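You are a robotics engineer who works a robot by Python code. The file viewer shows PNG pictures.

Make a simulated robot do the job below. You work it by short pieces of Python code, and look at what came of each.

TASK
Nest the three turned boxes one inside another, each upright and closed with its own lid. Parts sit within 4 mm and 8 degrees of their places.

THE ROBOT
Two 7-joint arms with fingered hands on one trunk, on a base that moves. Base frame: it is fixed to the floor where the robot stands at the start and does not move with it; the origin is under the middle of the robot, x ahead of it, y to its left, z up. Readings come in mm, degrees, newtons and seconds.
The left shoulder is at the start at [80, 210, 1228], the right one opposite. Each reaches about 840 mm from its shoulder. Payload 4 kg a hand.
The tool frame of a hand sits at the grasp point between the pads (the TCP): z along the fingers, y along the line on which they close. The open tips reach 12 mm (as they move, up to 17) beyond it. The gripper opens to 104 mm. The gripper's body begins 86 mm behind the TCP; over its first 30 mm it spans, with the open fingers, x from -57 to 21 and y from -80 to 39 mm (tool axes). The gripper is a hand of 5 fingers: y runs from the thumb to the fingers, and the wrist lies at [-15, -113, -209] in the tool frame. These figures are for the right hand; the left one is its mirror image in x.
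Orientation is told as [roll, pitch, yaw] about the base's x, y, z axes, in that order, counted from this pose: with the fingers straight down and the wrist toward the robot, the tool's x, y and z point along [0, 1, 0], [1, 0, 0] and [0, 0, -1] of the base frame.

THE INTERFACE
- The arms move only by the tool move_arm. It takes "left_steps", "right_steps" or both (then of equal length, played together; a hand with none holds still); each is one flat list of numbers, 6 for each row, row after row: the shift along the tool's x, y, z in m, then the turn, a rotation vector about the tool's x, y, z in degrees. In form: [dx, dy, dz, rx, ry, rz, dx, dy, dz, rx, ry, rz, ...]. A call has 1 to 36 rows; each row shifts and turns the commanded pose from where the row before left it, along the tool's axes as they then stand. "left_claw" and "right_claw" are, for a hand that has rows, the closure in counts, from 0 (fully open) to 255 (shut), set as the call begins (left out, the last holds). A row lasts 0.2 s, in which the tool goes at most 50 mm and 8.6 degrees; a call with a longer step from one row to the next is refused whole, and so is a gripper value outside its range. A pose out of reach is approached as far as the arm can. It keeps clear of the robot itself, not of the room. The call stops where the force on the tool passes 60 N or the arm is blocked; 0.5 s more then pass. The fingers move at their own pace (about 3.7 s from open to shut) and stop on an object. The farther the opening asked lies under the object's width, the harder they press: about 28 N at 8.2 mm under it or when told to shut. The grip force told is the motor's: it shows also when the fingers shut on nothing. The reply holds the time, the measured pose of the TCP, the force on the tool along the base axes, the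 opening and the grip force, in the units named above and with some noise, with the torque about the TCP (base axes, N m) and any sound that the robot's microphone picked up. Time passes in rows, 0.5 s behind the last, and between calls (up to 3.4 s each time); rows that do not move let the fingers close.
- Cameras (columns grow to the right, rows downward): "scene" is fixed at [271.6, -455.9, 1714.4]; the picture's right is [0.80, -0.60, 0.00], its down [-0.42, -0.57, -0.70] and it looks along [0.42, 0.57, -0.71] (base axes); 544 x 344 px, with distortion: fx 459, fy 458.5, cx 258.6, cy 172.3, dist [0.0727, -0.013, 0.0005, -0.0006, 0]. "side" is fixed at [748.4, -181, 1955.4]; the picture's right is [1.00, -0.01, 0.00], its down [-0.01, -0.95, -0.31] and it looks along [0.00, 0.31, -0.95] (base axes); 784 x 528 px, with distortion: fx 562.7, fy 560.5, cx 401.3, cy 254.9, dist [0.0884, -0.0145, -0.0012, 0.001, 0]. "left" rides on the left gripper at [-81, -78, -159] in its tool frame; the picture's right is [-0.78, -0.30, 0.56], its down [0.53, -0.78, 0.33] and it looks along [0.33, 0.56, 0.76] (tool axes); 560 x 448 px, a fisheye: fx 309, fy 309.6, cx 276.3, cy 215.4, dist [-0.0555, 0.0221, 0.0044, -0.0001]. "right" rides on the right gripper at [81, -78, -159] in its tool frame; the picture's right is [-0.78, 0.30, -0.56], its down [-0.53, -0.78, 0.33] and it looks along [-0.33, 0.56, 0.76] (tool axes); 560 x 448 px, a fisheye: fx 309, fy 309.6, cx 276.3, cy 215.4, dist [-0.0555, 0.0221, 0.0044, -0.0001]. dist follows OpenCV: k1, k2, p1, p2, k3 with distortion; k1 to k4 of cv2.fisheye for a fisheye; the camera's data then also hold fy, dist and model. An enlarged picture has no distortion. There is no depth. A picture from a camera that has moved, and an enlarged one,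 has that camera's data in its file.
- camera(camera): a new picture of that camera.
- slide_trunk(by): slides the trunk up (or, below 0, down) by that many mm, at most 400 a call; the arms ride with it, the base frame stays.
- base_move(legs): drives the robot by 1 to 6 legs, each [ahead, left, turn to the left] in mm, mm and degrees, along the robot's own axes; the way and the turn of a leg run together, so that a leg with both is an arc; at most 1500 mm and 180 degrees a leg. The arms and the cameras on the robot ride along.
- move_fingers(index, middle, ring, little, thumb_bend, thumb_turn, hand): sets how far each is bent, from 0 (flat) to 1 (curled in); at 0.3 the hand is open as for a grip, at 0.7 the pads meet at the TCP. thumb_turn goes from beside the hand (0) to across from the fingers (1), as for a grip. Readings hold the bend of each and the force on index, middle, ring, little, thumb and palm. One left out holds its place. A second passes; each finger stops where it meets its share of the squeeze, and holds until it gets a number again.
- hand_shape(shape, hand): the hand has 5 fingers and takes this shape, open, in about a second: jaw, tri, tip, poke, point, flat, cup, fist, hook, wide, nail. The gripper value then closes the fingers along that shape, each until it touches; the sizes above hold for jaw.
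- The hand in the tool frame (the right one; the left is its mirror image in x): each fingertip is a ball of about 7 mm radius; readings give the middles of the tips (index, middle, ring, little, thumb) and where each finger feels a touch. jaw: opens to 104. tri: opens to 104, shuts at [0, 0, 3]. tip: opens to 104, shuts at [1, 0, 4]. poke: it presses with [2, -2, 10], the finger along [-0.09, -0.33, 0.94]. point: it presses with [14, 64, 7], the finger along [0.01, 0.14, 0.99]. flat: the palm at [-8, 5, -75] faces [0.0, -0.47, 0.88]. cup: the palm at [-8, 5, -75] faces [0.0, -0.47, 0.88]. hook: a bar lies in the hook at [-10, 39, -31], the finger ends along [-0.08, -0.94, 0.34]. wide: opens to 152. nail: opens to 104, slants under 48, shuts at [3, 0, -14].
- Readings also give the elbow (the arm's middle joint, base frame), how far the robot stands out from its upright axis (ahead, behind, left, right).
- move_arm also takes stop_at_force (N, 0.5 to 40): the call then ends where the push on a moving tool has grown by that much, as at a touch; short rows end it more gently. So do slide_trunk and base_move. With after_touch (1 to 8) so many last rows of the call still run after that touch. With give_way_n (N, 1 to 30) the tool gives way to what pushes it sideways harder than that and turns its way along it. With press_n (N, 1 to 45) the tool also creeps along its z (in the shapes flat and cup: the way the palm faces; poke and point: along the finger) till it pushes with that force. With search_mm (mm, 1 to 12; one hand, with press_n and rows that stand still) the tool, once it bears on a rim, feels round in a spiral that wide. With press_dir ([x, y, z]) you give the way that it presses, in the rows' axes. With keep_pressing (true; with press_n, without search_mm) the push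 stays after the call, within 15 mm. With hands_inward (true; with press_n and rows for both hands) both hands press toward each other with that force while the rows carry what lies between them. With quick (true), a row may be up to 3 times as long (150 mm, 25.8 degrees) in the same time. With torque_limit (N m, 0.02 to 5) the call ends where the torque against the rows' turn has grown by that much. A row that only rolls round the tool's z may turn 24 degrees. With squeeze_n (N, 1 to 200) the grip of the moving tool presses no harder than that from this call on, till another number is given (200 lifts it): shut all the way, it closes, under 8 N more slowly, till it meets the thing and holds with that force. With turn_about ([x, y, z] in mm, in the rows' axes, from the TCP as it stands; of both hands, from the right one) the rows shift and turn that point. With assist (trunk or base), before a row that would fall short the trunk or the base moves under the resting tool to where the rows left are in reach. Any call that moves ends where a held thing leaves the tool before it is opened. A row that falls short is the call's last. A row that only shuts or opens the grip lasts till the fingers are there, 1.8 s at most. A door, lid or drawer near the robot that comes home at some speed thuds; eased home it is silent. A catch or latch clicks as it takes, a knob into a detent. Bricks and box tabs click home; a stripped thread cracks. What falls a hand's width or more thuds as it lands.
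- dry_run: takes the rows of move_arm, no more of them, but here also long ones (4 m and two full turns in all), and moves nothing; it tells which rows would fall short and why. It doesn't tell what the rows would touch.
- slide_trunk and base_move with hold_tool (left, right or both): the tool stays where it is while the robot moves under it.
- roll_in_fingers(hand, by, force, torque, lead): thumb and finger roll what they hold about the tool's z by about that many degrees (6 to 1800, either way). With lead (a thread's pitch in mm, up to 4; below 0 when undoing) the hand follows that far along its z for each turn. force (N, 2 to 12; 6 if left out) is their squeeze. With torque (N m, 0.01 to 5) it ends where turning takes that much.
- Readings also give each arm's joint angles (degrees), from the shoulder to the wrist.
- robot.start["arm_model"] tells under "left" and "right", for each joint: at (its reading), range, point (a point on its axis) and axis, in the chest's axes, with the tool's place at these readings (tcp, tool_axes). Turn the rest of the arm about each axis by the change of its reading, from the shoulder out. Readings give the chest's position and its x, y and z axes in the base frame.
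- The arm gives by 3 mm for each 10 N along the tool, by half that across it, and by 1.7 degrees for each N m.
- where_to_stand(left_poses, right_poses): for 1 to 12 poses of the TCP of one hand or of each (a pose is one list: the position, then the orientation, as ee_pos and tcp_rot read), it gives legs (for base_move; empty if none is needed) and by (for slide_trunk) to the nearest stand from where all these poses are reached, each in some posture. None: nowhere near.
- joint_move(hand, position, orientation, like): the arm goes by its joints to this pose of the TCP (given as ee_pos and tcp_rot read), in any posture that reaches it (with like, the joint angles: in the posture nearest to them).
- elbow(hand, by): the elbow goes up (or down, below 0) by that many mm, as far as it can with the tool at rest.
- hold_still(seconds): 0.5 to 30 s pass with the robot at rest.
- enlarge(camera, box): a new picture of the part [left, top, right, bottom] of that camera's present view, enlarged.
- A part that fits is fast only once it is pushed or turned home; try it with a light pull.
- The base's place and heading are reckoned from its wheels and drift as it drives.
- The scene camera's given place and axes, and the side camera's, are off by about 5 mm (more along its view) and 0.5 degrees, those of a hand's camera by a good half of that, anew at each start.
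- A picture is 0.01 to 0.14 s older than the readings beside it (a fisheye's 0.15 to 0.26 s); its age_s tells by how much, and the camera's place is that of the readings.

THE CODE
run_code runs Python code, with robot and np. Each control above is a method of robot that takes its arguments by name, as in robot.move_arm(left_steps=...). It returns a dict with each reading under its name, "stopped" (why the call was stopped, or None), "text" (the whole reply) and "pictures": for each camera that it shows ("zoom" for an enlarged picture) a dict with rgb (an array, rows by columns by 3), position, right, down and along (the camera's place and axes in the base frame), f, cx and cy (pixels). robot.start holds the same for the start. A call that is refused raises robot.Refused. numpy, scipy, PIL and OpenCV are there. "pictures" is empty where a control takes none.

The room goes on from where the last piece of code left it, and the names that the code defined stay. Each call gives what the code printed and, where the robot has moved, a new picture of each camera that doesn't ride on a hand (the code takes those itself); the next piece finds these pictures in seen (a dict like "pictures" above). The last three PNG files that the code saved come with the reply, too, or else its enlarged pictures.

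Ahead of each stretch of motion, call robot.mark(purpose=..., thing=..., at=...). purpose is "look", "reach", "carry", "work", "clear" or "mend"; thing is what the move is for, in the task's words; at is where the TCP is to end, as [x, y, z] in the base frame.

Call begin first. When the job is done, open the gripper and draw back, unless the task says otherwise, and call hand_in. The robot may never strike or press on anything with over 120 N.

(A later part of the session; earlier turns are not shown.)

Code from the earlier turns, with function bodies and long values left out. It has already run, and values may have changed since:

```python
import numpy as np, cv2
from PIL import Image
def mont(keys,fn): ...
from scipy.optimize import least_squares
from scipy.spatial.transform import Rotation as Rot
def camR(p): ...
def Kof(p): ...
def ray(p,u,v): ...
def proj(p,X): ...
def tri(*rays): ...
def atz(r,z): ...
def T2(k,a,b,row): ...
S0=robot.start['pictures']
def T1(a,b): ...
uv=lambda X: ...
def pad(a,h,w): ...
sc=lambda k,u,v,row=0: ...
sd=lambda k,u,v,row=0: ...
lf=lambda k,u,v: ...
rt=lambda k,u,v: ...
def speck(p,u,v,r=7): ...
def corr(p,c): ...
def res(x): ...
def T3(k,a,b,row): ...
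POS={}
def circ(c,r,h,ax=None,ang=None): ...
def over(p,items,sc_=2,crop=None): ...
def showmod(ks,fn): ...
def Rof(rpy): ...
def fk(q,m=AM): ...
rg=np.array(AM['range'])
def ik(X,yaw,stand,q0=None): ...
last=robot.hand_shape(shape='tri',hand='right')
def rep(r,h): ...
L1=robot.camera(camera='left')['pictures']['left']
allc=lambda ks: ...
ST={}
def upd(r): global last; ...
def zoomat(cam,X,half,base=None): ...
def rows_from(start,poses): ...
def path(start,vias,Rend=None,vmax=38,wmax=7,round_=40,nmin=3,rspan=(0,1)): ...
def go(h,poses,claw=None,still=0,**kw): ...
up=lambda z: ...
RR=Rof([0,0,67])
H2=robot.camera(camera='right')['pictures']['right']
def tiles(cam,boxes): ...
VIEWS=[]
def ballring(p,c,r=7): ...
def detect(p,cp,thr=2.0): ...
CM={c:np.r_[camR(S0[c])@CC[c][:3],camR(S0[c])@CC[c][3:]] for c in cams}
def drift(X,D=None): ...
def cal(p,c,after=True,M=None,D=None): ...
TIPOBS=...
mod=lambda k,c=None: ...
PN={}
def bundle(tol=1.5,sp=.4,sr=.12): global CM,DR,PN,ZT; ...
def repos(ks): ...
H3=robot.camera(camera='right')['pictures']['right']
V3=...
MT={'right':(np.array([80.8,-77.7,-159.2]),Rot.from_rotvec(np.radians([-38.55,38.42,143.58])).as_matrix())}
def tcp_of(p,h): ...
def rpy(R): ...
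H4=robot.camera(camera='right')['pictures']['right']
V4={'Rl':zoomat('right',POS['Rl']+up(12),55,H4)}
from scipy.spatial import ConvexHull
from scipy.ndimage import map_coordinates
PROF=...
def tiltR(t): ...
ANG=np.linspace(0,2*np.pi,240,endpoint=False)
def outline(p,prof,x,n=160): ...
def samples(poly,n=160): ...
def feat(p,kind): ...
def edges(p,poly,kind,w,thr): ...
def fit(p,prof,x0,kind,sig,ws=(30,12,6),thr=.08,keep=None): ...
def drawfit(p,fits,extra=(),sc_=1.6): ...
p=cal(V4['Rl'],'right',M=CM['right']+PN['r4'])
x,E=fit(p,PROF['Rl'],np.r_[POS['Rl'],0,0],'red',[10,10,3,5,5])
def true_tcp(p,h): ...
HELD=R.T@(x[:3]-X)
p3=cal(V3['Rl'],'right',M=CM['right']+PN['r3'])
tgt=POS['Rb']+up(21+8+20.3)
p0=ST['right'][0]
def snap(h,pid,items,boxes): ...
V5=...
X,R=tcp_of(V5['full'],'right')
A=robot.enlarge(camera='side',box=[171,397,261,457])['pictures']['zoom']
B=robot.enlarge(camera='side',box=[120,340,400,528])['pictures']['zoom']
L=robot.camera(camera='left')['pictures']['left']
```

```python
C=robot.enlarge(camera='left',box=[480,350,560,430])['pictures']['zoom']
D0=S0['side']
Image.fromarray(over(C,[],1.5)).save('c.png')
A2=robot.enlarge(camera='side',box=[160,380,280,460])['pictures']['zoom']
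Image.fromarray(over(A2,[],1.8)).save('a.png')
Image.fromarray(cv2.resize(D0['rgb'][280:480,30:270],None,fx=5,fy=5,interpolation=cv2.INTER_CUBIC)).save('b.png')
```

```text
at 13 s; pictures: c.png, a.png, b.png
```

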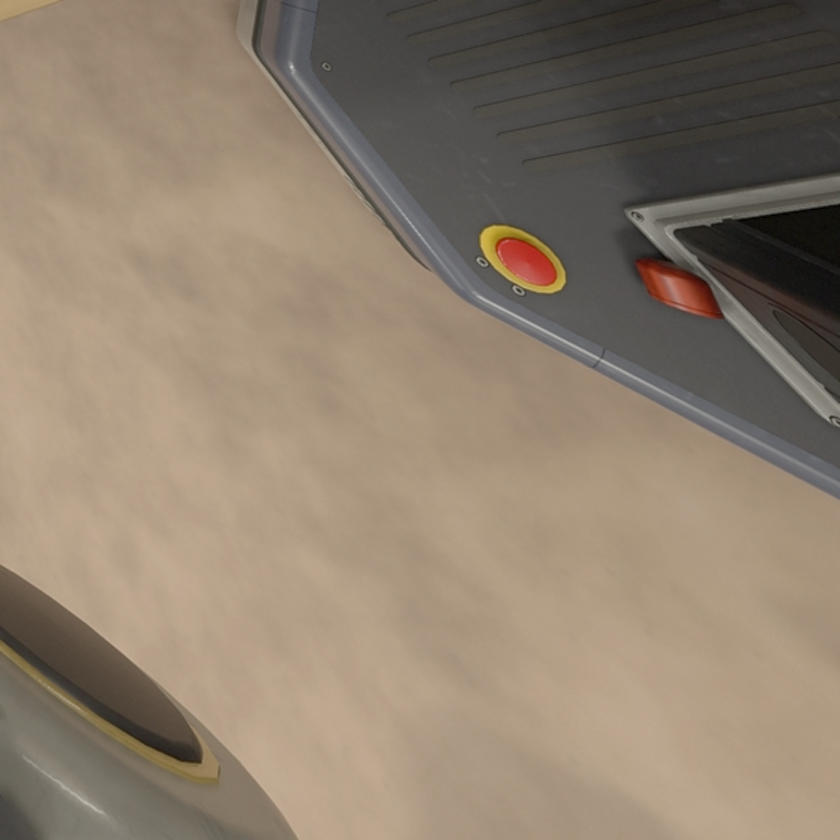

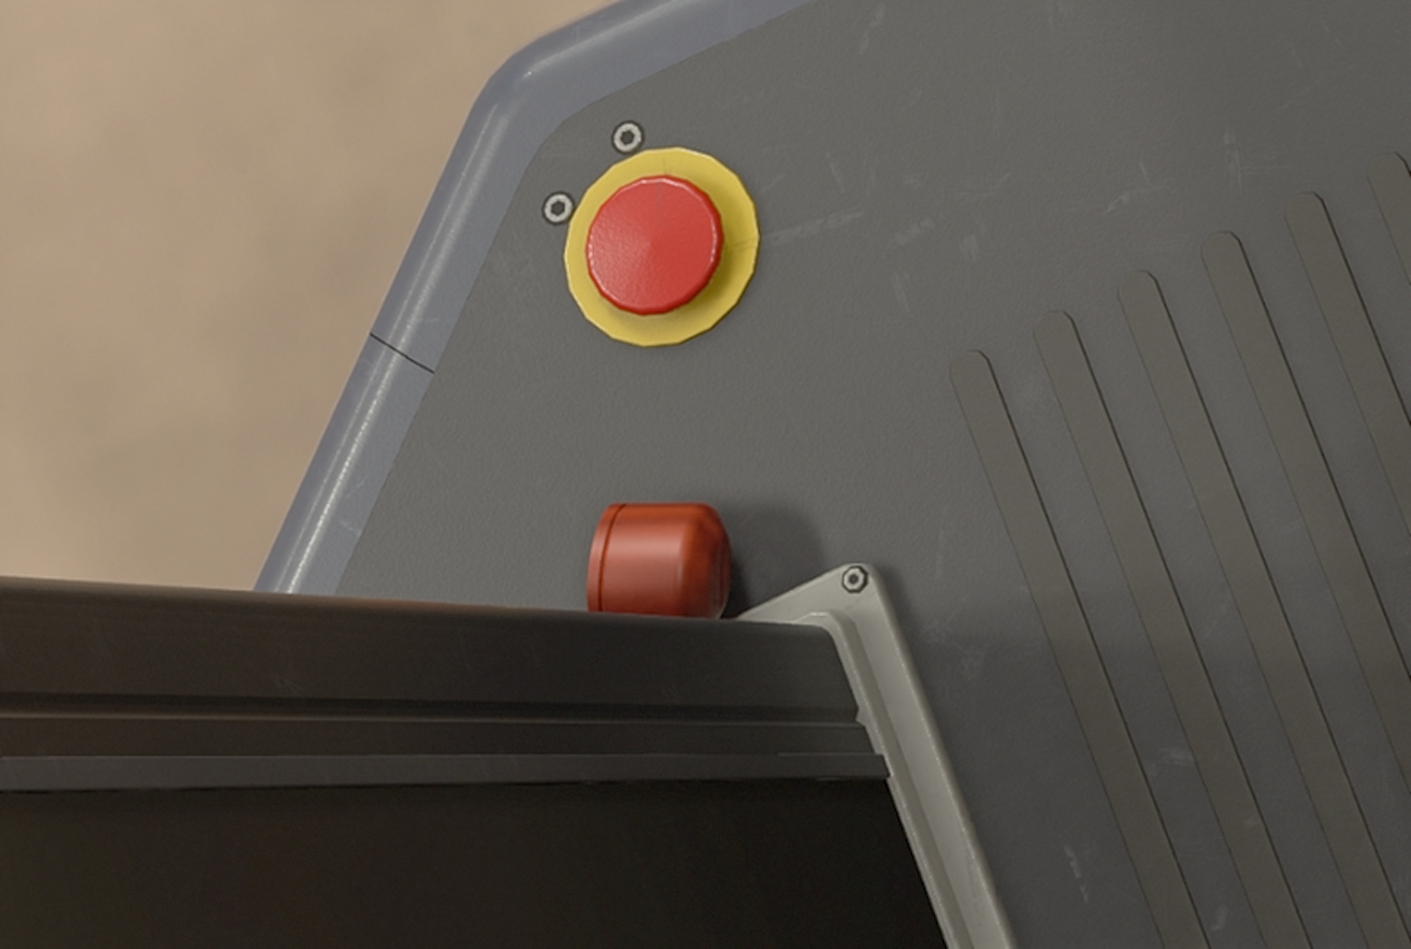

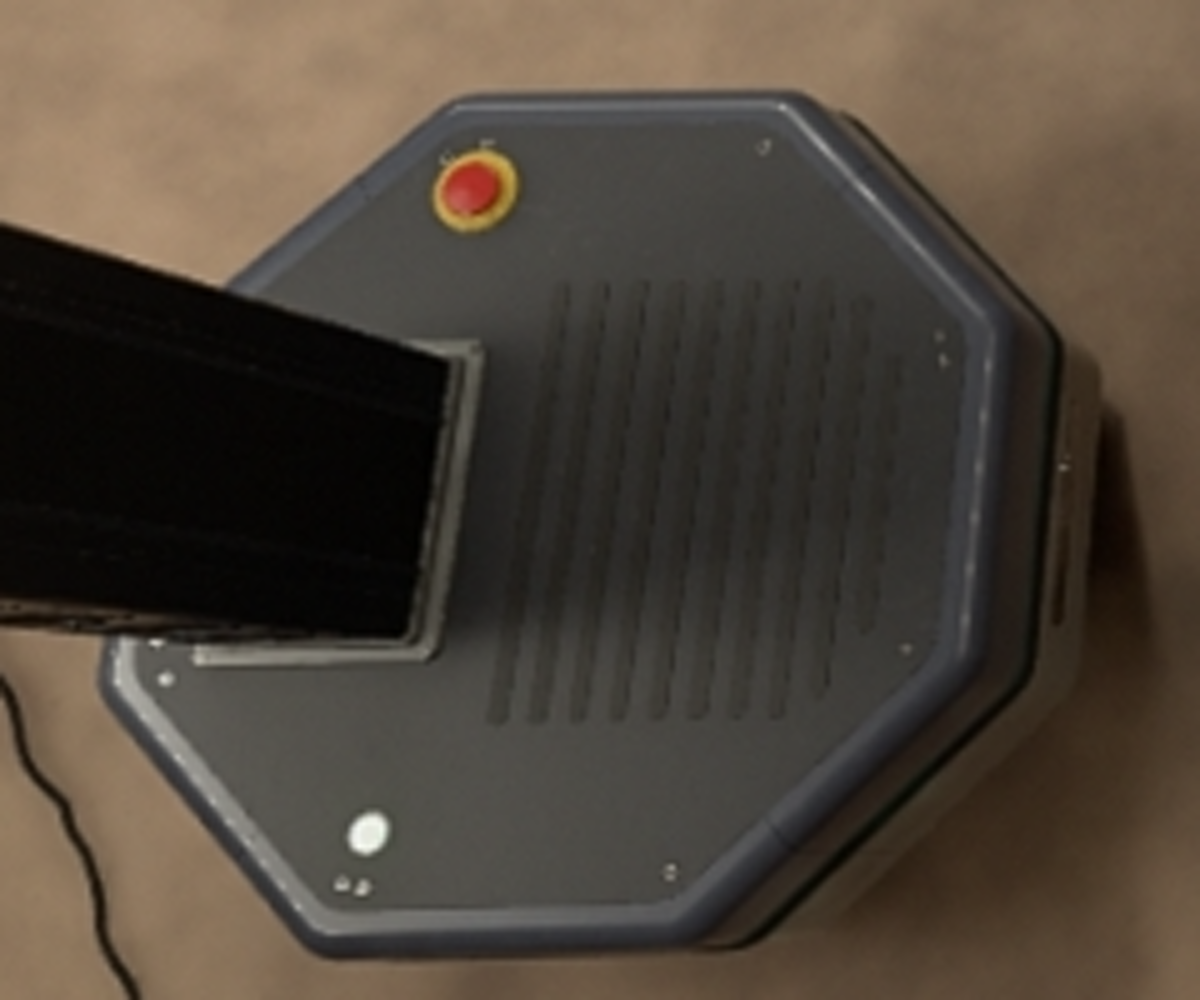

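```python
BASE=np.array(last['robot x, y, heading'])
def RB(): return Rot.from_euler('z',BASE[2],degrees=True).as_matrix()
rf=lambda X:RB().T@(X-[BASE[0],BASE[1],0]);fr=lambda X:RB()@np.array(X,float)+[BASE[0],BASE[1],0]
cA=cal(A2,'side');cC=cal(C,'left',M=CM['left']+PN['l1'])
for n,a,b in[('screw1',(627,137),(482,262)),('screw2',(558,208),(518,290)),('stop',(652,244),(527,262)),('flange screw',(854,579),(637,215)),('lid',(657,562),(680,288)),('col corner',(825,626),(675,229))]:
    X,e=tri(ray(cA,a[0]/1.8,a[1]/1.8),ray(cC,b[0]/1.5,b[1]/1.5));print(n,rf(X),round(e[0],1))
robot.mark(purpose='mend',thing='lid of the small box',at=[float(a) for a in ST['right'][0]])
r=upd(robot.hold_still(seconds=1.0));print(r['clock'],[l for l in r['text'].split('\n') if 'heard' in l])
A3=robot.enlarge(camera='side',box=[160,380,280,460])['pictures']['zoom']
C3=robot.enlarge(camera='left',box=[480,350,560,430])['pictures']['zoom']
Image.fromarray(np.hstack([pad(A3['rgb'],560,784),C3['rgb']])).save('a.png')
```

```text
screw1 [-74.24 207.09 253.96] 2.2
screw2 [-95.33 198.24 253.57] 2.1
stop [-74.75 178.09 263.92] 2.1
flange screw [-57.48  82.99 261.58] 1.8
lid [-93.55 103.88 284.72] 2.4
col corner [-63.25  73.48 278.3 ] 1.6
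14.2 []
at 14 s; pictures: scene, side, a.png
```

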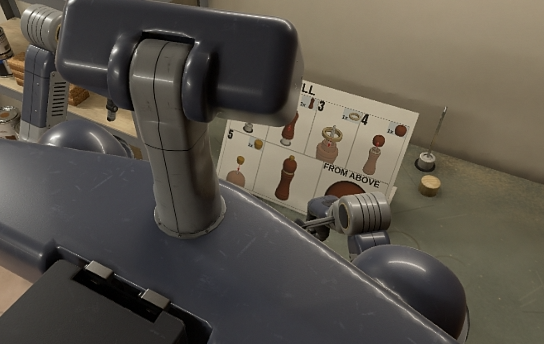

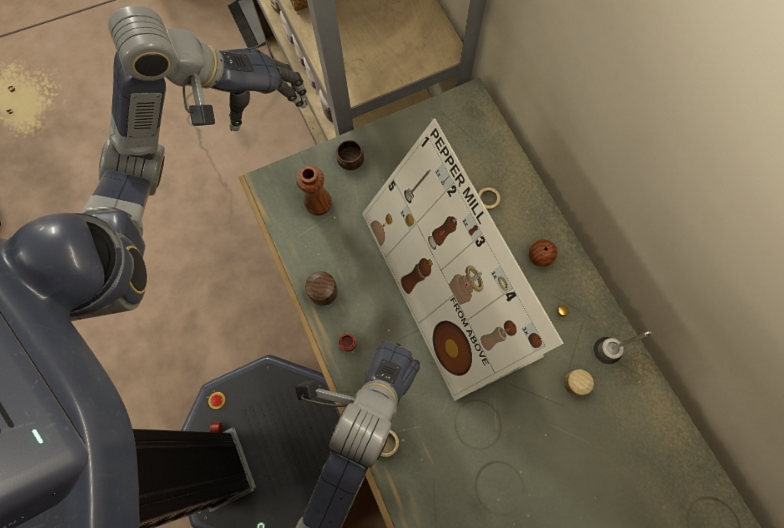

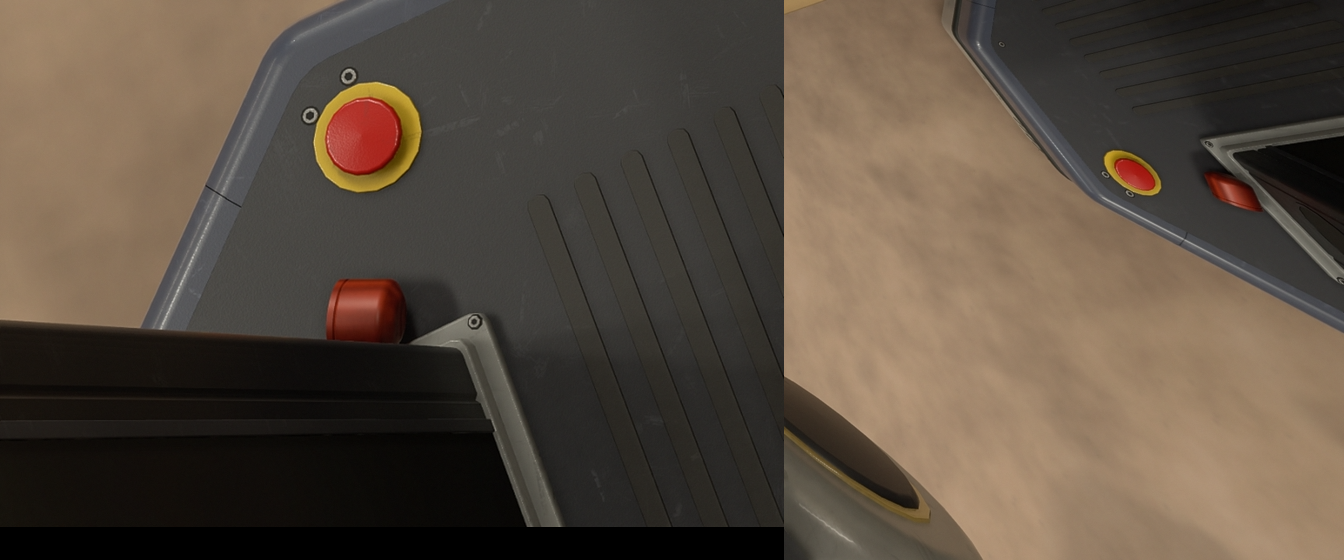

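```python
def axR(a):
    a=np.array(a,float)/np.linalg.norm(a);z=np.array([0,0,1.]);v=np.cross(z,a);return Rot.from_rotvec(v/np.linalg.norm(v)*np.arccos(a[2]))
def x_from(c,a): 
    a=np.array(a,float)/np.linalg.norm(a);return np.r_[c-12.5*a,np.degrees(axR(a).as_rotvec())[:2]]
def ca_from(x): a=tiltR(x[3:])[:,2];return x[:3]+12.5*a,a
def fitm(ps,prof,x0,kind,sig,ws=(25,10,5),thr=.08):
    x=np.array(x0,float);sig=np.array(sig,float)
    for w in ws:
        Es=[edges(p,outline(p,prof,x)[0],kind,w,thr) for p in ps]
        def f(y):
            o=[]
            for p,E in zip(ps,Es): eq=outline(p,prof,y)[1];o.append((E@eq[:,:2].T+eq[:,2]).max(1)/1.5)
            return np.r_[np.concatenate(o),(y-x0)/sig]
        so=least_squares(lambda d:f(x+d),np.zeros(5),loss='soft_l1');x=x+so.x
    print('fit',x,[len(E) for E in Es],round(float(np.median(np.abs(so.fun[:-5]))*1.5),2));return x,Es
cA=cal(A3,'side');cC=cal(C3,'left',M=CM['left']+PN['l1'])
x0=x_from(fr([-93.5,104,284]),[1,0,0])
for p in(cA,cC):
    x,E=fit(p,PROF['Rl'],x0,'red',[8,8,2,20,20],ws=(15,8,4));c,a=ca_from(x);print(rf(c),RB().T@a)
aL=np.array([1.,0,0]);cL=fr([-93.5,104,284])
def graspL(a,roll,sgn=-1,pitch=0):
    y=sgn*a;b=np.cross([0,0,1],a);z=-np.array([0,0,1])*np.cos(np.radians(roll))-b*np.sin(np.radians(roll));R=np.c_[np.cross(y,z),y,z]
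    return R@Rot.from_euler('x',pitch,degrees=True).as_matrix()
for sgn in(-1,1):
  for roll in(20,40):
    R=graspL(aL,roll,sgn);X=cL-R[:,2]*4
    print(sgn,roll,rpy(R),'wrist',rf(X+R@[15,-113,-209]))
    print('   ',robot.dry_run(left_steps=rows_from(ST['left'],[(fr([200,380,900]),ST['left'][1]),(X-R[:,2]*100,R),(X,R)]))['text'])
```

```text
fit [ 233.32 -139.44  264.68    1.39   17.48] n 103 median px 1.15
[-93.19 104.47 276.6 ] [ 0.26 -0.15  0.95]
fit [ 221.48 -138.28  278.83    0.53   90.16] n 160 median px 0.74
[-95.45 107.01 278.79] [ 0.91 -0.42 -0.  ]
-1 20 [ 20.   0. 180.] wrist [ 33.67 111.05 489.28]
    left hand would fall short: row 1, 2, 3 (row 1: joint 1, 6 at its end (1 is at the shoulder); short by 102.0 mm and 0.0 degrees; no clear posture reaches the last pose from here; it does with the base -100.0 mm ahead and 0.0 to the left and the trunk moved by -300.0; with assist the robot looks for a place from which the rows are in reach)
left fingertips at the last pose, as now bent (base frame): [[180.0, -136.0, 283.0], [179.0, -152.0, 288.0], [178.0, -167.0, 297.0], [181.0, -174.0, 320.0], [297.0, -141.0, 286.0]]
-1 40 [ 40.   0. 180.] wrist [ 61.1  171.81 456.81]
    left hand would fall short: row 1, 2, 3 (row 1: joint 1, 6 at its end (1 is at the shoulder); short by 102.0 mm and 0.0 degrees; the last pose is in reach with the trunk moved by -250.0 mm; with assist the robot looks for a place from which the rows are in reach)
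left fingertips at the last pose, as now bent (base frame): [[180.0, -137.0, 281.0], [179.0, -150.0, 291.0], [178.0, -161.0, 305.0], [181.0, -160.0, 329.0], [297.0, -140.0, 286.0]]
1 20 [-20.   0.   0.] wrist [-160.71  229.74  479.02]
    left hand would fall short: row 1, 2, 3 (row 1: joint 1, 6 at its end (1 is at the shoulder); short by 102.0 mm and 0.0 degrees; the last pose is in reach with the trunk moved by -250.0 mm; with assist the robot looks for a place from which the rows are in reach)
left fingertips at the last pose, as now bent (base frame): [[296.0, -147.0, 287.0], [297.0, -131.0, 280.0], [298.0, -114.0, 278.0], [295.0, -93.0, 291.0], [179.0, -141.0, 286.0]]
1 40 [-40.   0.   0.] wrist [-135.42  285.76  437.53]
    left hand would fall short: row 1, 2, 3 (row 1: joint 1, 6 at its end (1 is at the shoulder); short by 102.0 mm and 0.0 degrees; the last pose is in reach with the trunk moved by -300.0 mm; with assist the robot looks for a place from which the rows are in reach)
left fingertips at the last pose, as now bent (base frame): [[296.0, -146.0, 289.0], [297.0, -133.0, 277.0], [298.0, -118.0, 269.0], [295.0, -94.0, 274.0], [179.0, -141.0, 286.0]]
at 14 s; pictures: scene, side
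```

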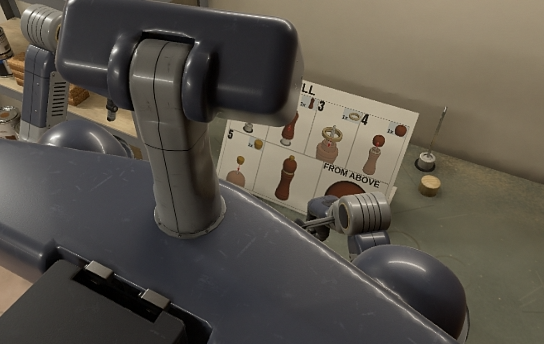

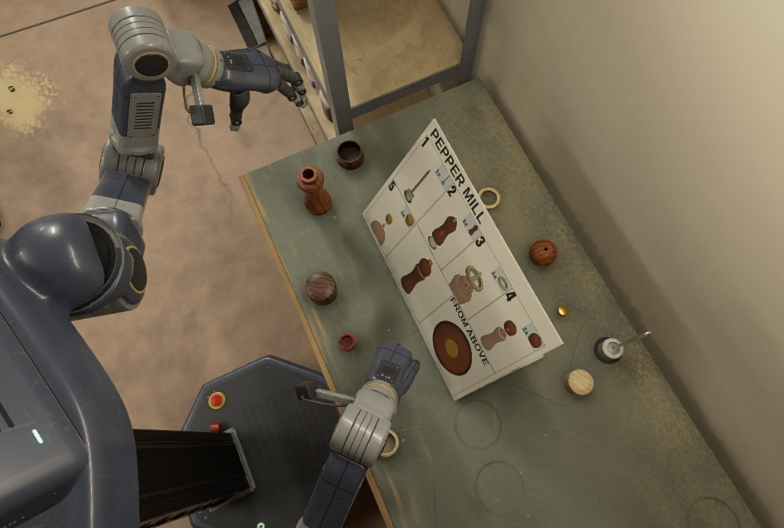

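```python
d=RB().T@np.array([-260.,0,0])
robot.mark(purpose='mend',thing='lid of the small box',at=[float(a) for a in ST['left'][0]+[-260,0,0]])
r=upd(robot.base_move(legs=[[float(d[0]),float(d[1]),0.0]]));BASE=np.array(r['robot x, y, heading']);print(BASE,r['stopped'],r['stands out'],[l for l in r['text'].split('\n') if 'heard' in l])
print(uv(ST['left'][0]),uv(ST['right'][0]))
A4=zoomat('side',fr([-94,105,280]),60)
Image.fromarray(A4['rgb']).save('a.png')
```

```text
[ 105.2 -200.9   24.3] None [455.0, 270.0, 529.0, 325.0] []
[ 397.09  188.32 1126.3 ] [ 391.89 -257.97  926.6 ]
at 16 s; pictures: scene, side, a.png
```

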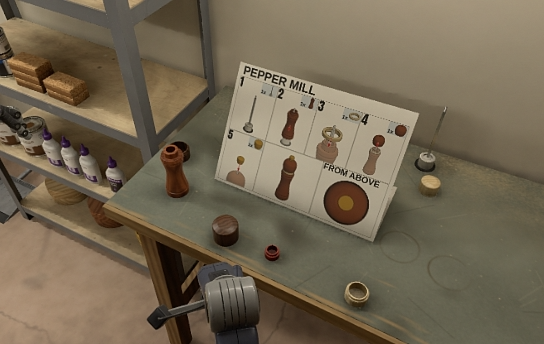

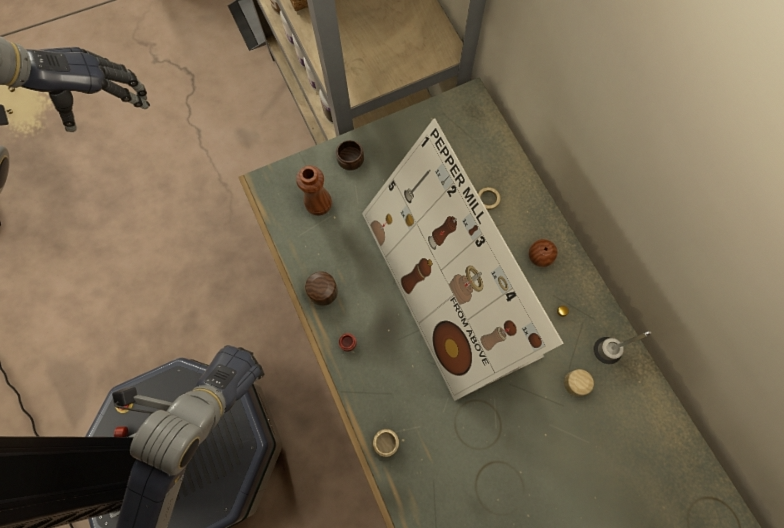

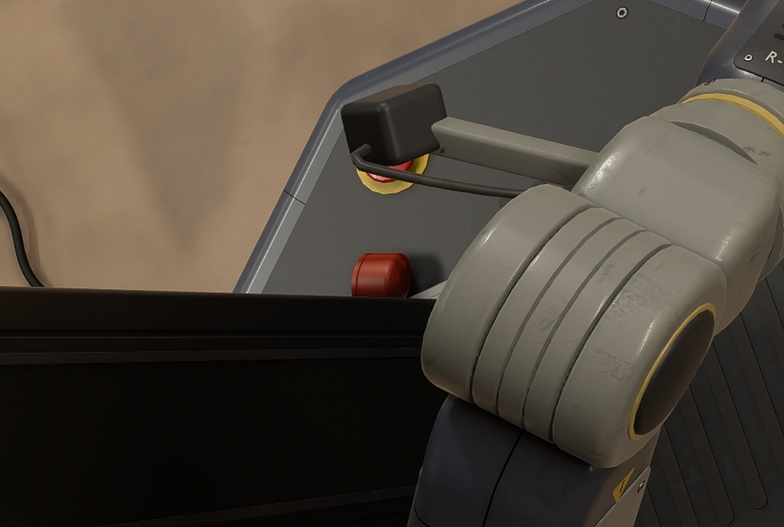

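```python
cL=fr([-94.5,105.5,280]);aL=np.array([1.,0,0])
robot.mark(purpose='mend',thing='lid of the small box',at=[float(a) for a in cL])
r=upd(robot.slide_trunk(by=-260));print(r['stopped'],r['chest position'],r['left_ee_pos'],r['right_ee_pos'])
r=upd(robot.hand_shape(shape='tri',hand='left'));print(r['left_fingertips'],r['left_joint angles'])
def ik2(h,X,R,q0,dz=0):
    m=robot.start['arm_model'][h];c=np.array(last['chest position'])+[0,0,dz];A_=np.array(last['chest axes']).T
    Xc=A_.T@(X-c);Rc=A_.T@R;q0=np.clip(q0,rg[:,0]+.01,rg[:,1]-.01)
    def f(q):
        p,R_,_=fk(q,m);n=(q-rg.mean(1))/(np.ptp(rg,axis=1)/2)
        return np.r_[p-Xc,200*Rot.from_matrix(R_@Rc.T).as_rotvec(),n**5*1,(q-q0)*.03]
    s_=least_squares(f,q0,bounds=(rg[:,0],rg[:,1]));pts=fk(s_.x,m)[2];return s_.x,np.linalg.norm(s_.fun[:6]),rf(A_@pts[3]+c),rf(A_@pts[5]+c)
RG=graspL(aL,38);pre=cL-RG[:,2]*75+up(5)
pp=path(ST['left'],[fr([260,440,560]),fr([20,330,420]),pre],None,vmax=36,round_=150,nmin=32)
n=len(pp);t=(np.arange(n)+.5)/n;w=np.sin(np.clip(np.minimum(t,1-t)/.25,0,1)*np.pi/2);f=np.cumsum(w/w.sum())
PATH=[(p,Rof([38*np.clip((g-.4)/.6,0,1),0,24.3+(180-24.3)*g])) for (p,_),g in zip(pp,f)]
q=np.array(last['left_joint angles'])
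for i,(X,R) in enumerate(PATH):
    q,e,el,wr=ik2('left',X,R,q)
    if i%3==1 or i==n-1:print(i,np.round(rf(X)),np.round(q),round(e,1),np.round(el),np.round(wr))
rows=rows_from(ST['left'],PATH);a=np.array(rows).reshape(-1,6);print(n,np.linalg.norm(a[:,:3],axis=1).max(),np.linalg.norm(a[:,3:],axis=1).max())
print(robot.dry_run(left_steps=rows)['text'])
```

```text
None [107.4, -196.2, 967.2] [281.7, 337.8, 866.2] [466.6, -66.8, 667.9]
[[-8.0, 58.0, 3.0], [8.5, 58.6, 3.8], [25.2, -9.0, -51.2], [36.0, -8.6, -55.6], [0.2, -58.9, 1.9]] [75.6, 60.9, -29.2, 110.6, 64.2, -115.4, 1.7]
1 [379. 419. 856.] [  85.   65.  -42.  112.   70. -105.    8.] 0.0 [ 89. 479. 826.] [ 265.  430. 1065.]
4 [359. 423. 807.] [  95.   58.  -52.  121.   61. -101.   15.] 0.0 [ 45. 458. 797.] [ 245.  411. 1016.]
7 [327. 428. 727.] [ 101.   30.  -58.  129.   30. -102.   10.] 0.0 [ 38. 347. 701.] [222. 384. 937.]
10 [286. 431. 638.] [ 88.  -9. -35. 129.  -1. -85.  -8.] 0.0 [ 68. 149. 673.] [199. 357. 847.]
13 [228. 419. 560.] [ 82. -30. -20. 125. -12. -59.   1.] 0.0 [ 50.  50. 716.] [173. 320. 769.]
16 [155. 392. 499.] [ 83. -42. -17. 117. -35. -45.  26.] 0.0 [ 48.   2. 756.] [160. 277. 708.]
19 [ 78. 351. 453.] [ 83. -46. -13. 109. -55. -46.  53.] 0.0 [ 49. -13. 772.] [143. 249. 658.]
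22 [ 10. 293. 410.] [ 81. -45.  -9.  98. -61. -56.  73.] 0.0 [ 43. -11. 770.] [126. 229. 608.]
25 [-36. 222. 375.] [ 81. -43.  -6.  88. -58. -66.  86.] 0.0 [ 44.  -3. 762.] [110. 213. 563.]
28 [-65. 167. 352.] [ 79. -40.  -1.  79. -50. -71.  91.] 0.0 [ 43.   8. 750.] [ 88. 208. 530.]
31 [-75. 148. 344.] [ 77. -39.   1.  76. -46. -73.  93.] 0.0 [ 35.  15. 745.] [ 76. 208. 518.]
32 0.03296750617808628 6.414604667344159
every row is in reach
left fingertips at the last pose, as now bent (base frame): [[-82.0, -92.0, 336.0], [-83.0, -106.0, 346.0], [-16.0, -85.0, 399.0], [-15.0, -91.0, 410.0], [35.0, -98.0, 342.0]]
at 21 s; pictures: scene, side
```

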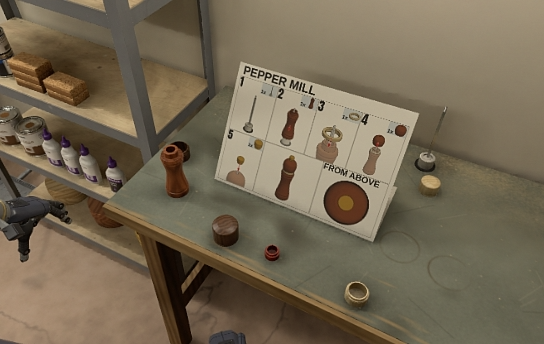

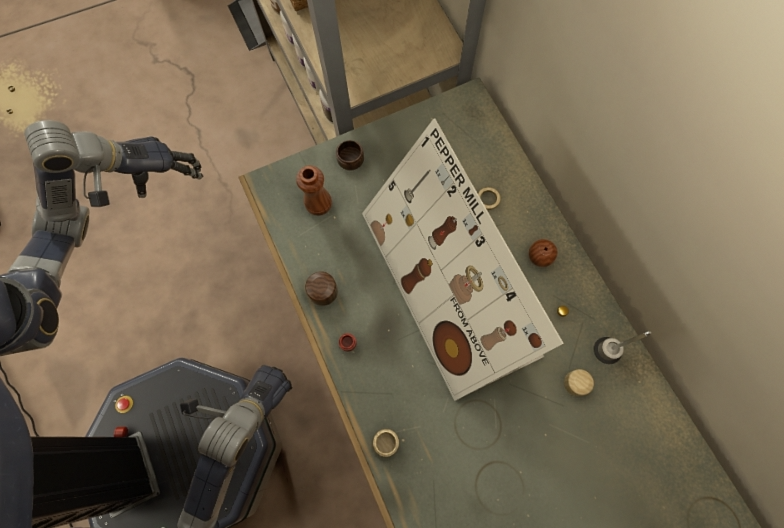

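```python
t_=robot.dry_run(left_steps=rows_from(ST['left'],PATH+[(cL-RG[:,2]*4,RG)]))['text'];print(t_)
if t_.startswith('every row'):
    r=go('left',PATH,claw=140,still=3);print(r['chest position'])
    L2=robot.camera(camera='left')['pictures']['left'];W2=zoomat('left',cL,50,cal(L2,'left'))
    Image.fromarray(np.hstack([over(L2,[],1.25),W2['rgb']])).save('h.png')
```

```text
every row is in reach
left fingertips at the last pose, as now bent (base frame): [[-82.0, -136.0, 275.0], [-83.0, -150.0, 284.0], [-16.0, -128.0, 338.0], [-15.0, -134.0, 349.0], [35.0, -141.0, 281.0]]
t 28.4 stopped None
  left_ee_pos: [-23.6, -95.8, 343.1]
  left_tcp_rot: [38.0, 0.1, 180.1]
  left_contact_force: [0.5, 0.7, -0.1]
  left_mean force: [-0.27, 0.22, -0.21]
  left_wrist_torque: [0.01, 0.04, -0.01]
  left_opening: 46.8
  left_grip_force: 0.1
  left_shape: tri
  left_bend: [0.52, 0.52, 0.95, 0.96, 0.52, 1.0]
  left_finger forces: [0.0, 0.0, 0.1, 0.0, 0.0, 0.1]
  left_fingertips: [[-9.6, 30.5, 4.1], [8.6, 31.1, 4.5], [25.1, -6.9, -55.3], [35.9, -8.6, -61.0], [-0.3, -30.9, 3.8]]
  left_joint angles: [88.5, -38.3, 1.3, 75.7, -53.0, -67.4, 87.7]
  left_elbow: [173.3, -157.3, 743.4]
  left joints allow a turn about the tool's z of: [40.0, -110.0]
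[107.4, -198.2, 968.1]
at 28 s; pictures: scene, side, h.png
```

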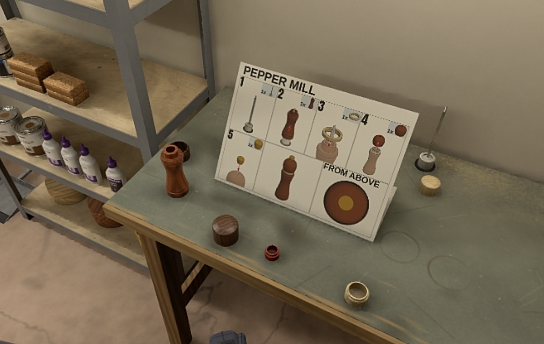

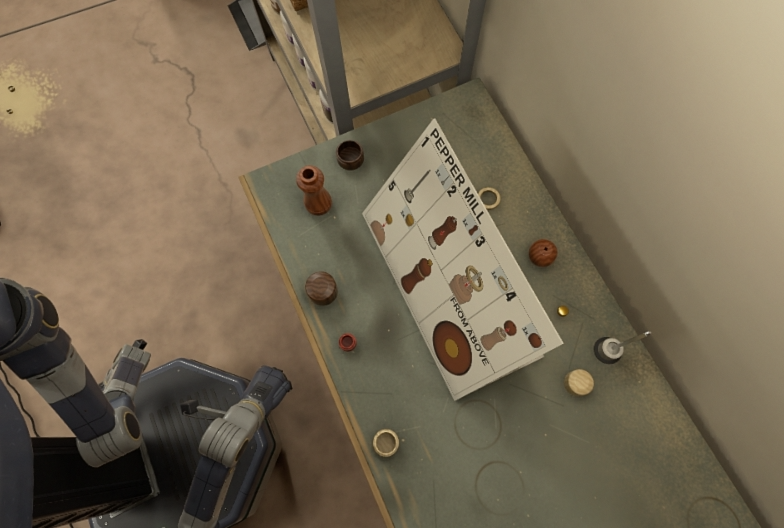

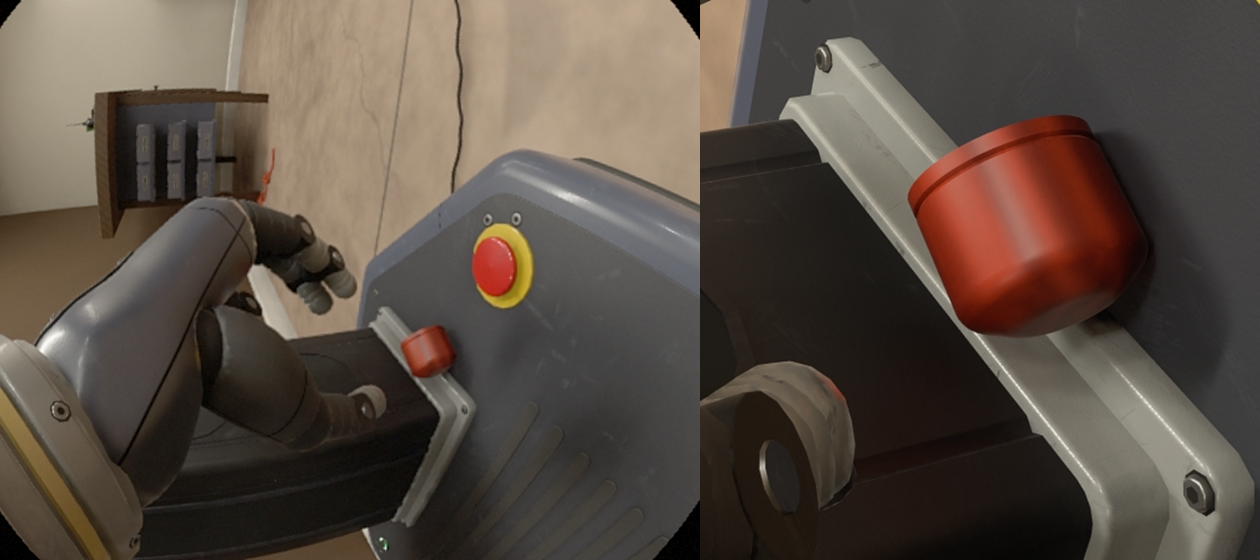

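```python
ms=[]
for p,X,rp in[(S0['left'],robot.start['left_ee_pos'],robot.start['left_tcp_rot']),(L1,[541.1,339.8,1124.7],[-.1,.2,24.2]),(L2,last['left_ee_pos'],last['left_tcp_rot'])]:
    R=Rof(rp);ms.append(np.r_[R.T@(p['position']-X),np.degrees(Rot.from_matrix(R.T@camR(p).T).as_rotvec())]);print(ms[-1])
MT['left']=(np.array([-81,-78,-159.]),Rot.from_rotvec(np.radians(np.mean(ms,0)[3:])).as_matrix())
X,R=tcp_of(L2,'left');tipsL=X+np.array(last['left_fingertips'])@R.T
G1=zoomat('left',tipsL[:2].mean(0),40,L2);G2=zoomat('left',tipsL[4],40,L2)
Image.fromarray(np.vstack([np.hstack([over(f_(F),[ballring(F,tipsL[i]) for i in(0,1,4)],1.5) for F in(G1,G2)]) for f_ in(lambda F:F,lambda F:cal(F,'left'))])).save('z.png')
for p in(W2,cal(W2,'left')):
    o,d=ray(p,327,228);c0=o+d*np.dot(cL-o,d)
    x,E=fit(p,PROF['Rl'],x_from(c0,[1,0,0]),'red',[10,10,10,10,10]);c,a=ca_from(x);print('robot frame',rf(c),'axis',a,'tool',R.T@(c-X))
Image.fromarray(drawfit(p,[(PROF['Rl'],x,E)],[circ(x[:3],r,h,tiltR(x[3:])) for r,h in[(8,25),(16.6,19.5)]])).save('a.png')
```

```text
[ -81.56  -75.9  -160.22  -38.8   -38.35 -143.51]
[ -82.37  -77.47 -159.69  -38.72  -38.5  -143.74]
[ -81.15  -76.92 -160.18  -38.46  -38.43 -143.51]
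fit [ -39.13 -140.93  269.14    0.79   89.96] n 141 median px 0.39
robot frame [-95.52 108.81 269.15] axis [ 1.   -0.01  0.  ] tool [-9.13  2.17 87.12]
fit [ -40.84 -146.21  263.87    0.99   89.8 ] n 144 median px 0.38
robot frame [-99.27 104.67 263.91] axis [ 1.   -0.01  0.  ] tool [-8.15  3.9  94.51]
at 28 s; pictures: z.png, a.png
```

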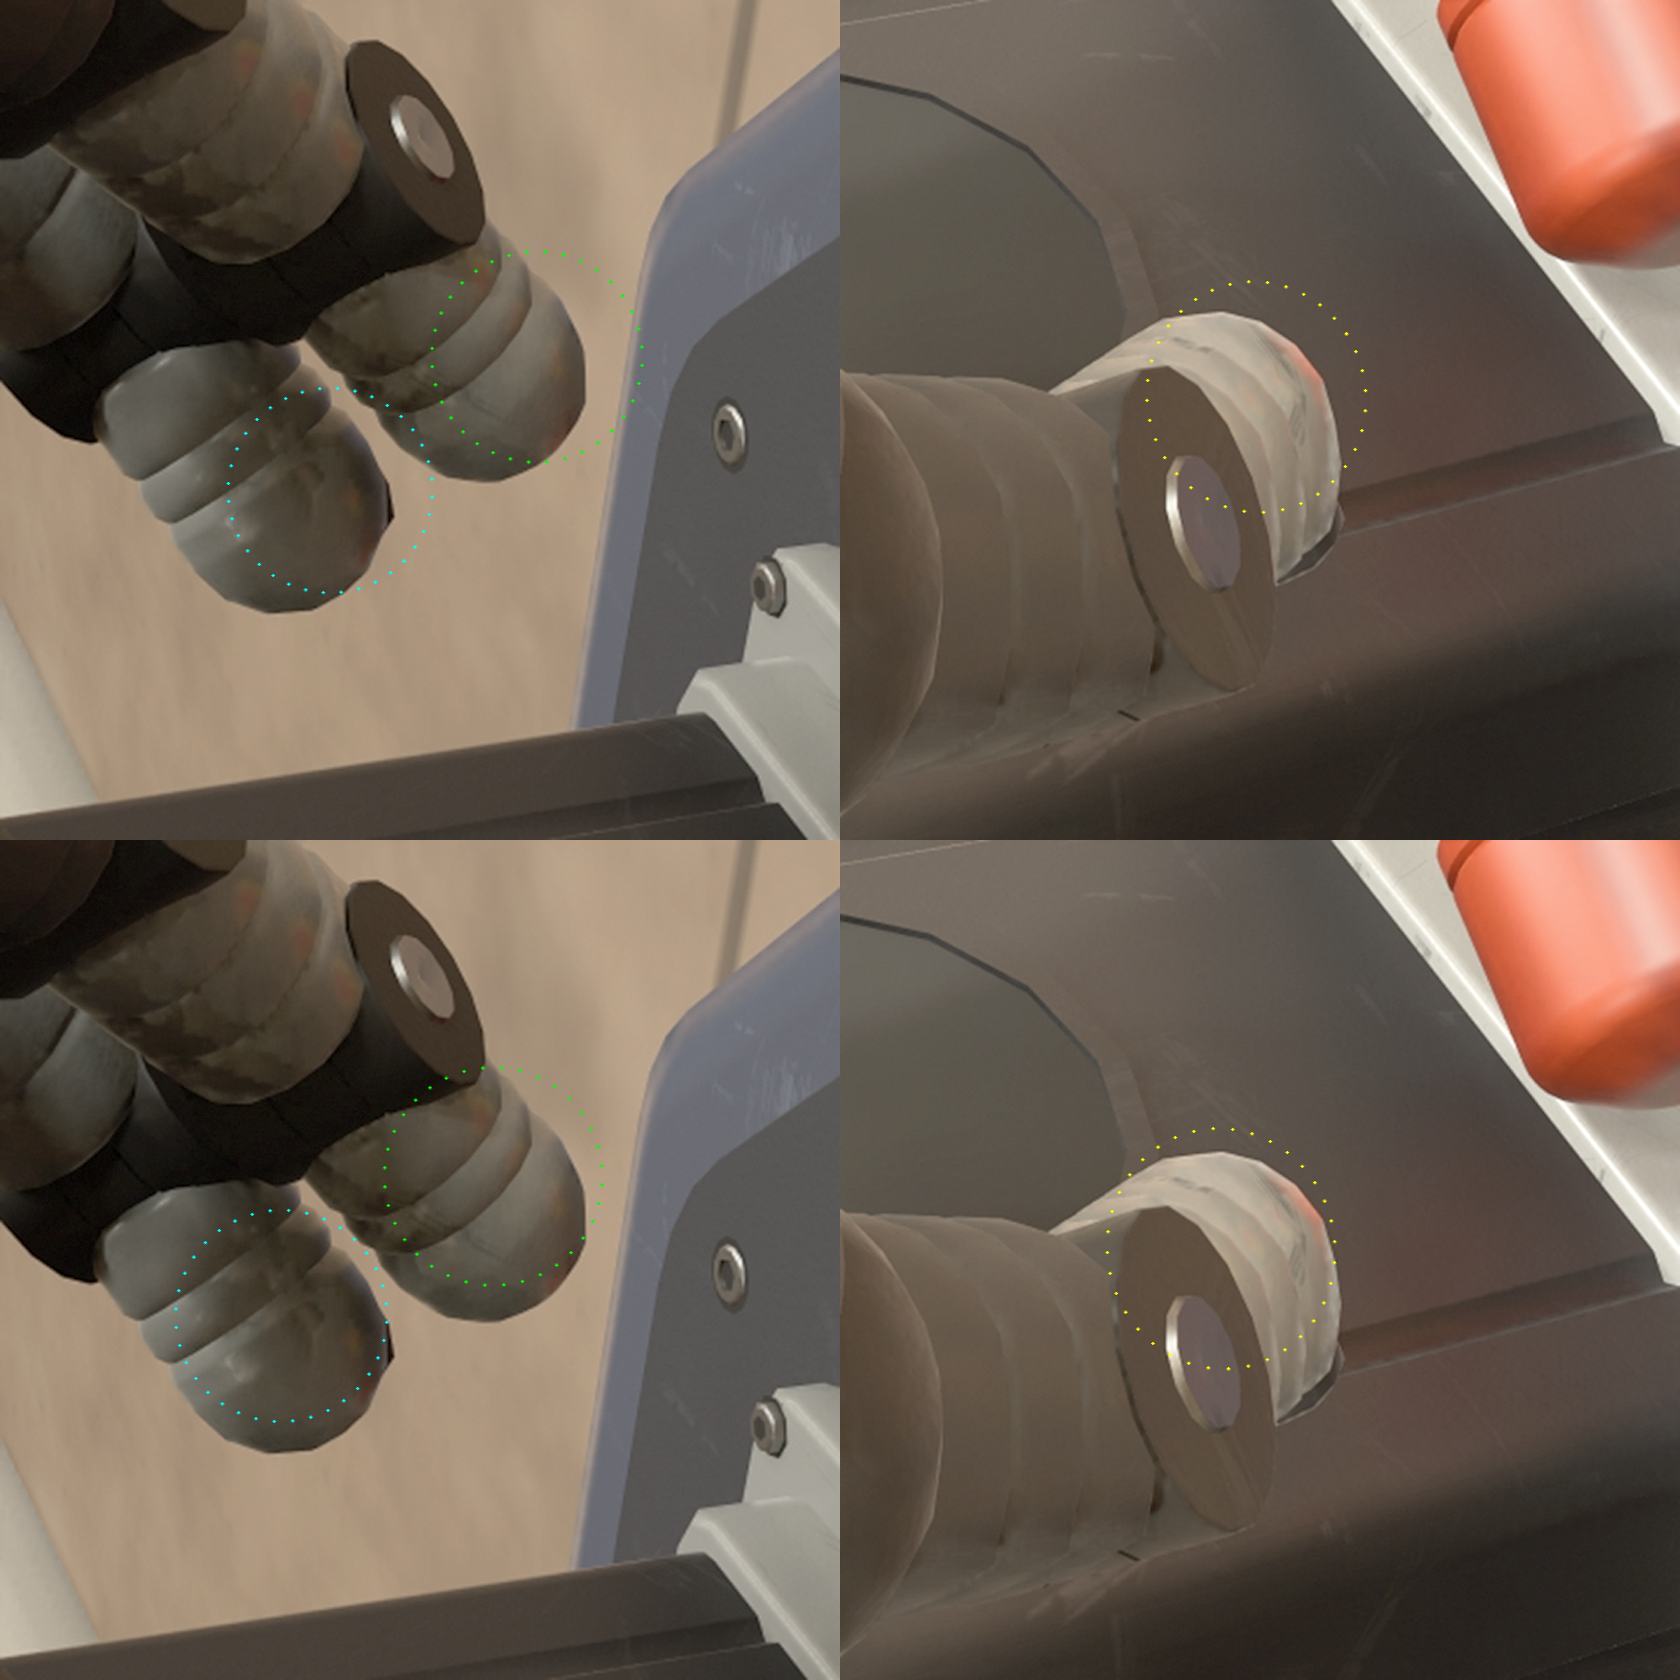

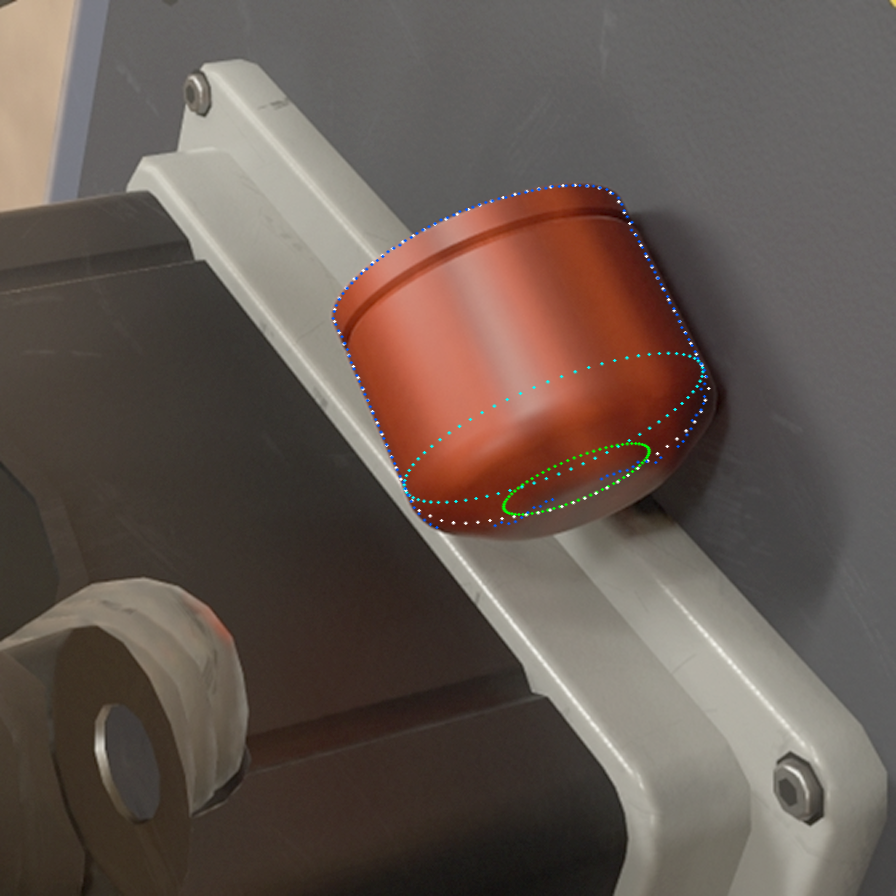

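```python
TIPOBS+= [('left',G1,tipsL[0],484/1.5,378/1.5),('left',G1,tipsL[1],287/1.5,511/1.5),('left',G2,tipsL[4],(1222-840)/1.5,432/1.5)]
VIEWS[:]=[v for v in VIEWS if v[1]!='r5']
bundle(1.2,sp=.8,sr=.15)
PROF['Rl']=[(16.6,0),(16.6,19.5),(16.2,21.3),(15,22.8),(8,26.5)]
p=cal(W2,'left');x,E=fit(p,PROF['Rl'],x,'red',[10,10,10,10,10]);c,a=ca_from(x)
X,R=tcp_of(L2,'left');ct=R.T@(c+a*1.5-X);print('lid in tool',ct,'robot frame',rf(c))
p0,R0_=ST['left'];tgt=p0+R0_@(ct-[0,0,4+6])
robot.mark(purpose='mend',thing='lid of the small box',at=[float(a) for a in tgt])
r=go('left',path(ST['left'],[tgt-R0_[:,2]*35,tgt],None,vmax=18,round_=20),still=3)
L3=robot.camera(camera='left')['pictures']['left'];X,R=tcp_of(L3,'left');W3=zoomat('left',X+R@[0,0,10],65,cal(L3,'left'))
p=cal(W3,'left');x3,E=fit(p,PROF['Rl'],x,'red',[10,10,10,10,10]);c,a=ca_from(x3);ct=R.T@(c+a*1.5-X);print('lid in tool',ct,R.T@a,'robot frame',rf(c))
tipsL=X+np.array(last['left_fingertips'])@R.T
Image.fromarray(drawfit(p,[(PROF['Rl'],x3,E)],[ballring(p,tipsL[i]) for i in(0,1,4)])).save('a.png')
```

```text
194 ({'left0': (51, 0.21), 'right0': (46, 0.2), 'r2': (54, 0.13), 'scene0': (112, 0.13), 'side0': (161, 0.12), 'r3': (28, 0.11), 'r4': (32, 0.17), 'r1': (47, 0.14), 'l1': (27, 0.12)}, array([-1.14,  0.44, -0.71,  0.66,  0.33, -0.13,  0.5 , -0.84, -0.49, -0.46, -0.11,  0.4 ]))
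{'scene': array([-0.36,  0.6 ,  3.61,  0.01,  0.35,  0.18]), 'side': array([-0.75,  2.16,  0.25,  0.31,  0.24, -0.09]), 'left': array([2.71, 0.32, 7.07, 0.18, 0.09, 0.23]), 'right': array([-0.39, -0.07, -2.09, -0.14,  0.03, -0.18])} [ 3.91 -5.78 -0.68] 860.22 
sd [0.54 0.56 1.39 0.1  0.1  0.11 0.5  0.49 1.35 0.08 0.08 0.09 0.99 1.02 0.1  1.57]
{'l1': array([ 0.26,  0.08, -0.12,  0.03,  0.05,  0.04]), 'left0': array([ 0.39,  0.9 ,  0.58, -0.03,  0.02,  0.07]), 'r1': array([ 0.32,  0.23, -0.1 ,  0.  ,  0.01, -0.02]), 'r2': array([-0.7 , -0.57,  0.66,  0.04,  0.09, -0.09]), 'r3': array([ 1.92,  0.87, -2.52,  0.03,  0.  , -0.01]), 'r4': array([ 0.03, -1.53,  0.3 , -0.08,  0.08, -0.02]), 'right0': array([ 0.06, -0.13,  0.77,  0.04,  0.02,  0.04])}
fit [ -43.83 -144.35  264.13   10.37   93.18] n 142 median px 1.0
lid in tool [-8.93  5.5  94.78] robot frame [-101.82  106.51  263.31]
t 30.3 stopped None
  left_ee_pos: [-29.9, -140.3, 271.8]
  left_tcp_rot: [37.8, 0.2, 180.0]
  left_contact_force: [1.1, 0.7, 0.4]
  left_mean force: [-0.36, 0.04, 0.18]
  left_wrist_torque: [-0.02, -0.01, -0.05]
  left_opening: 46.8
  left_grip_force: 0.1
  left_shape: tri
  left_bend: [0.52, 0.52, 0.95, 0.96, 0.52, 1.0]
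  left_finger forces: [0.0, 0.0, 0.0, 0.0, 0.0, 0.0]
  left_fingertips: [[-9.6, 30.5, 4.1], [8.6, 31.1, 4.5], [25.1, -6.9, -55.3], [35.9, -8.6, -61.0], [-0.3, -30.9, 3.8]]
  left_joint angles: [83.1, -30.6, 6.3, 51.7, -57.6, -56.8, 101.8]
  left_elbow: [146.6, -134.7, 718.7]
  left joints allow a turn about the tool's z of: [0.0, -10.0]
fit [ -38.1  -139.99  267.97    1.96   90.03] n 143 median px 0.57
lid in tool [-2.77 -5.32  4.14] [ 0.01 -1.    0.02] robot frame [-94.26 109.09 267.96]
at 30 s; pictures: scene, side, a.png
```

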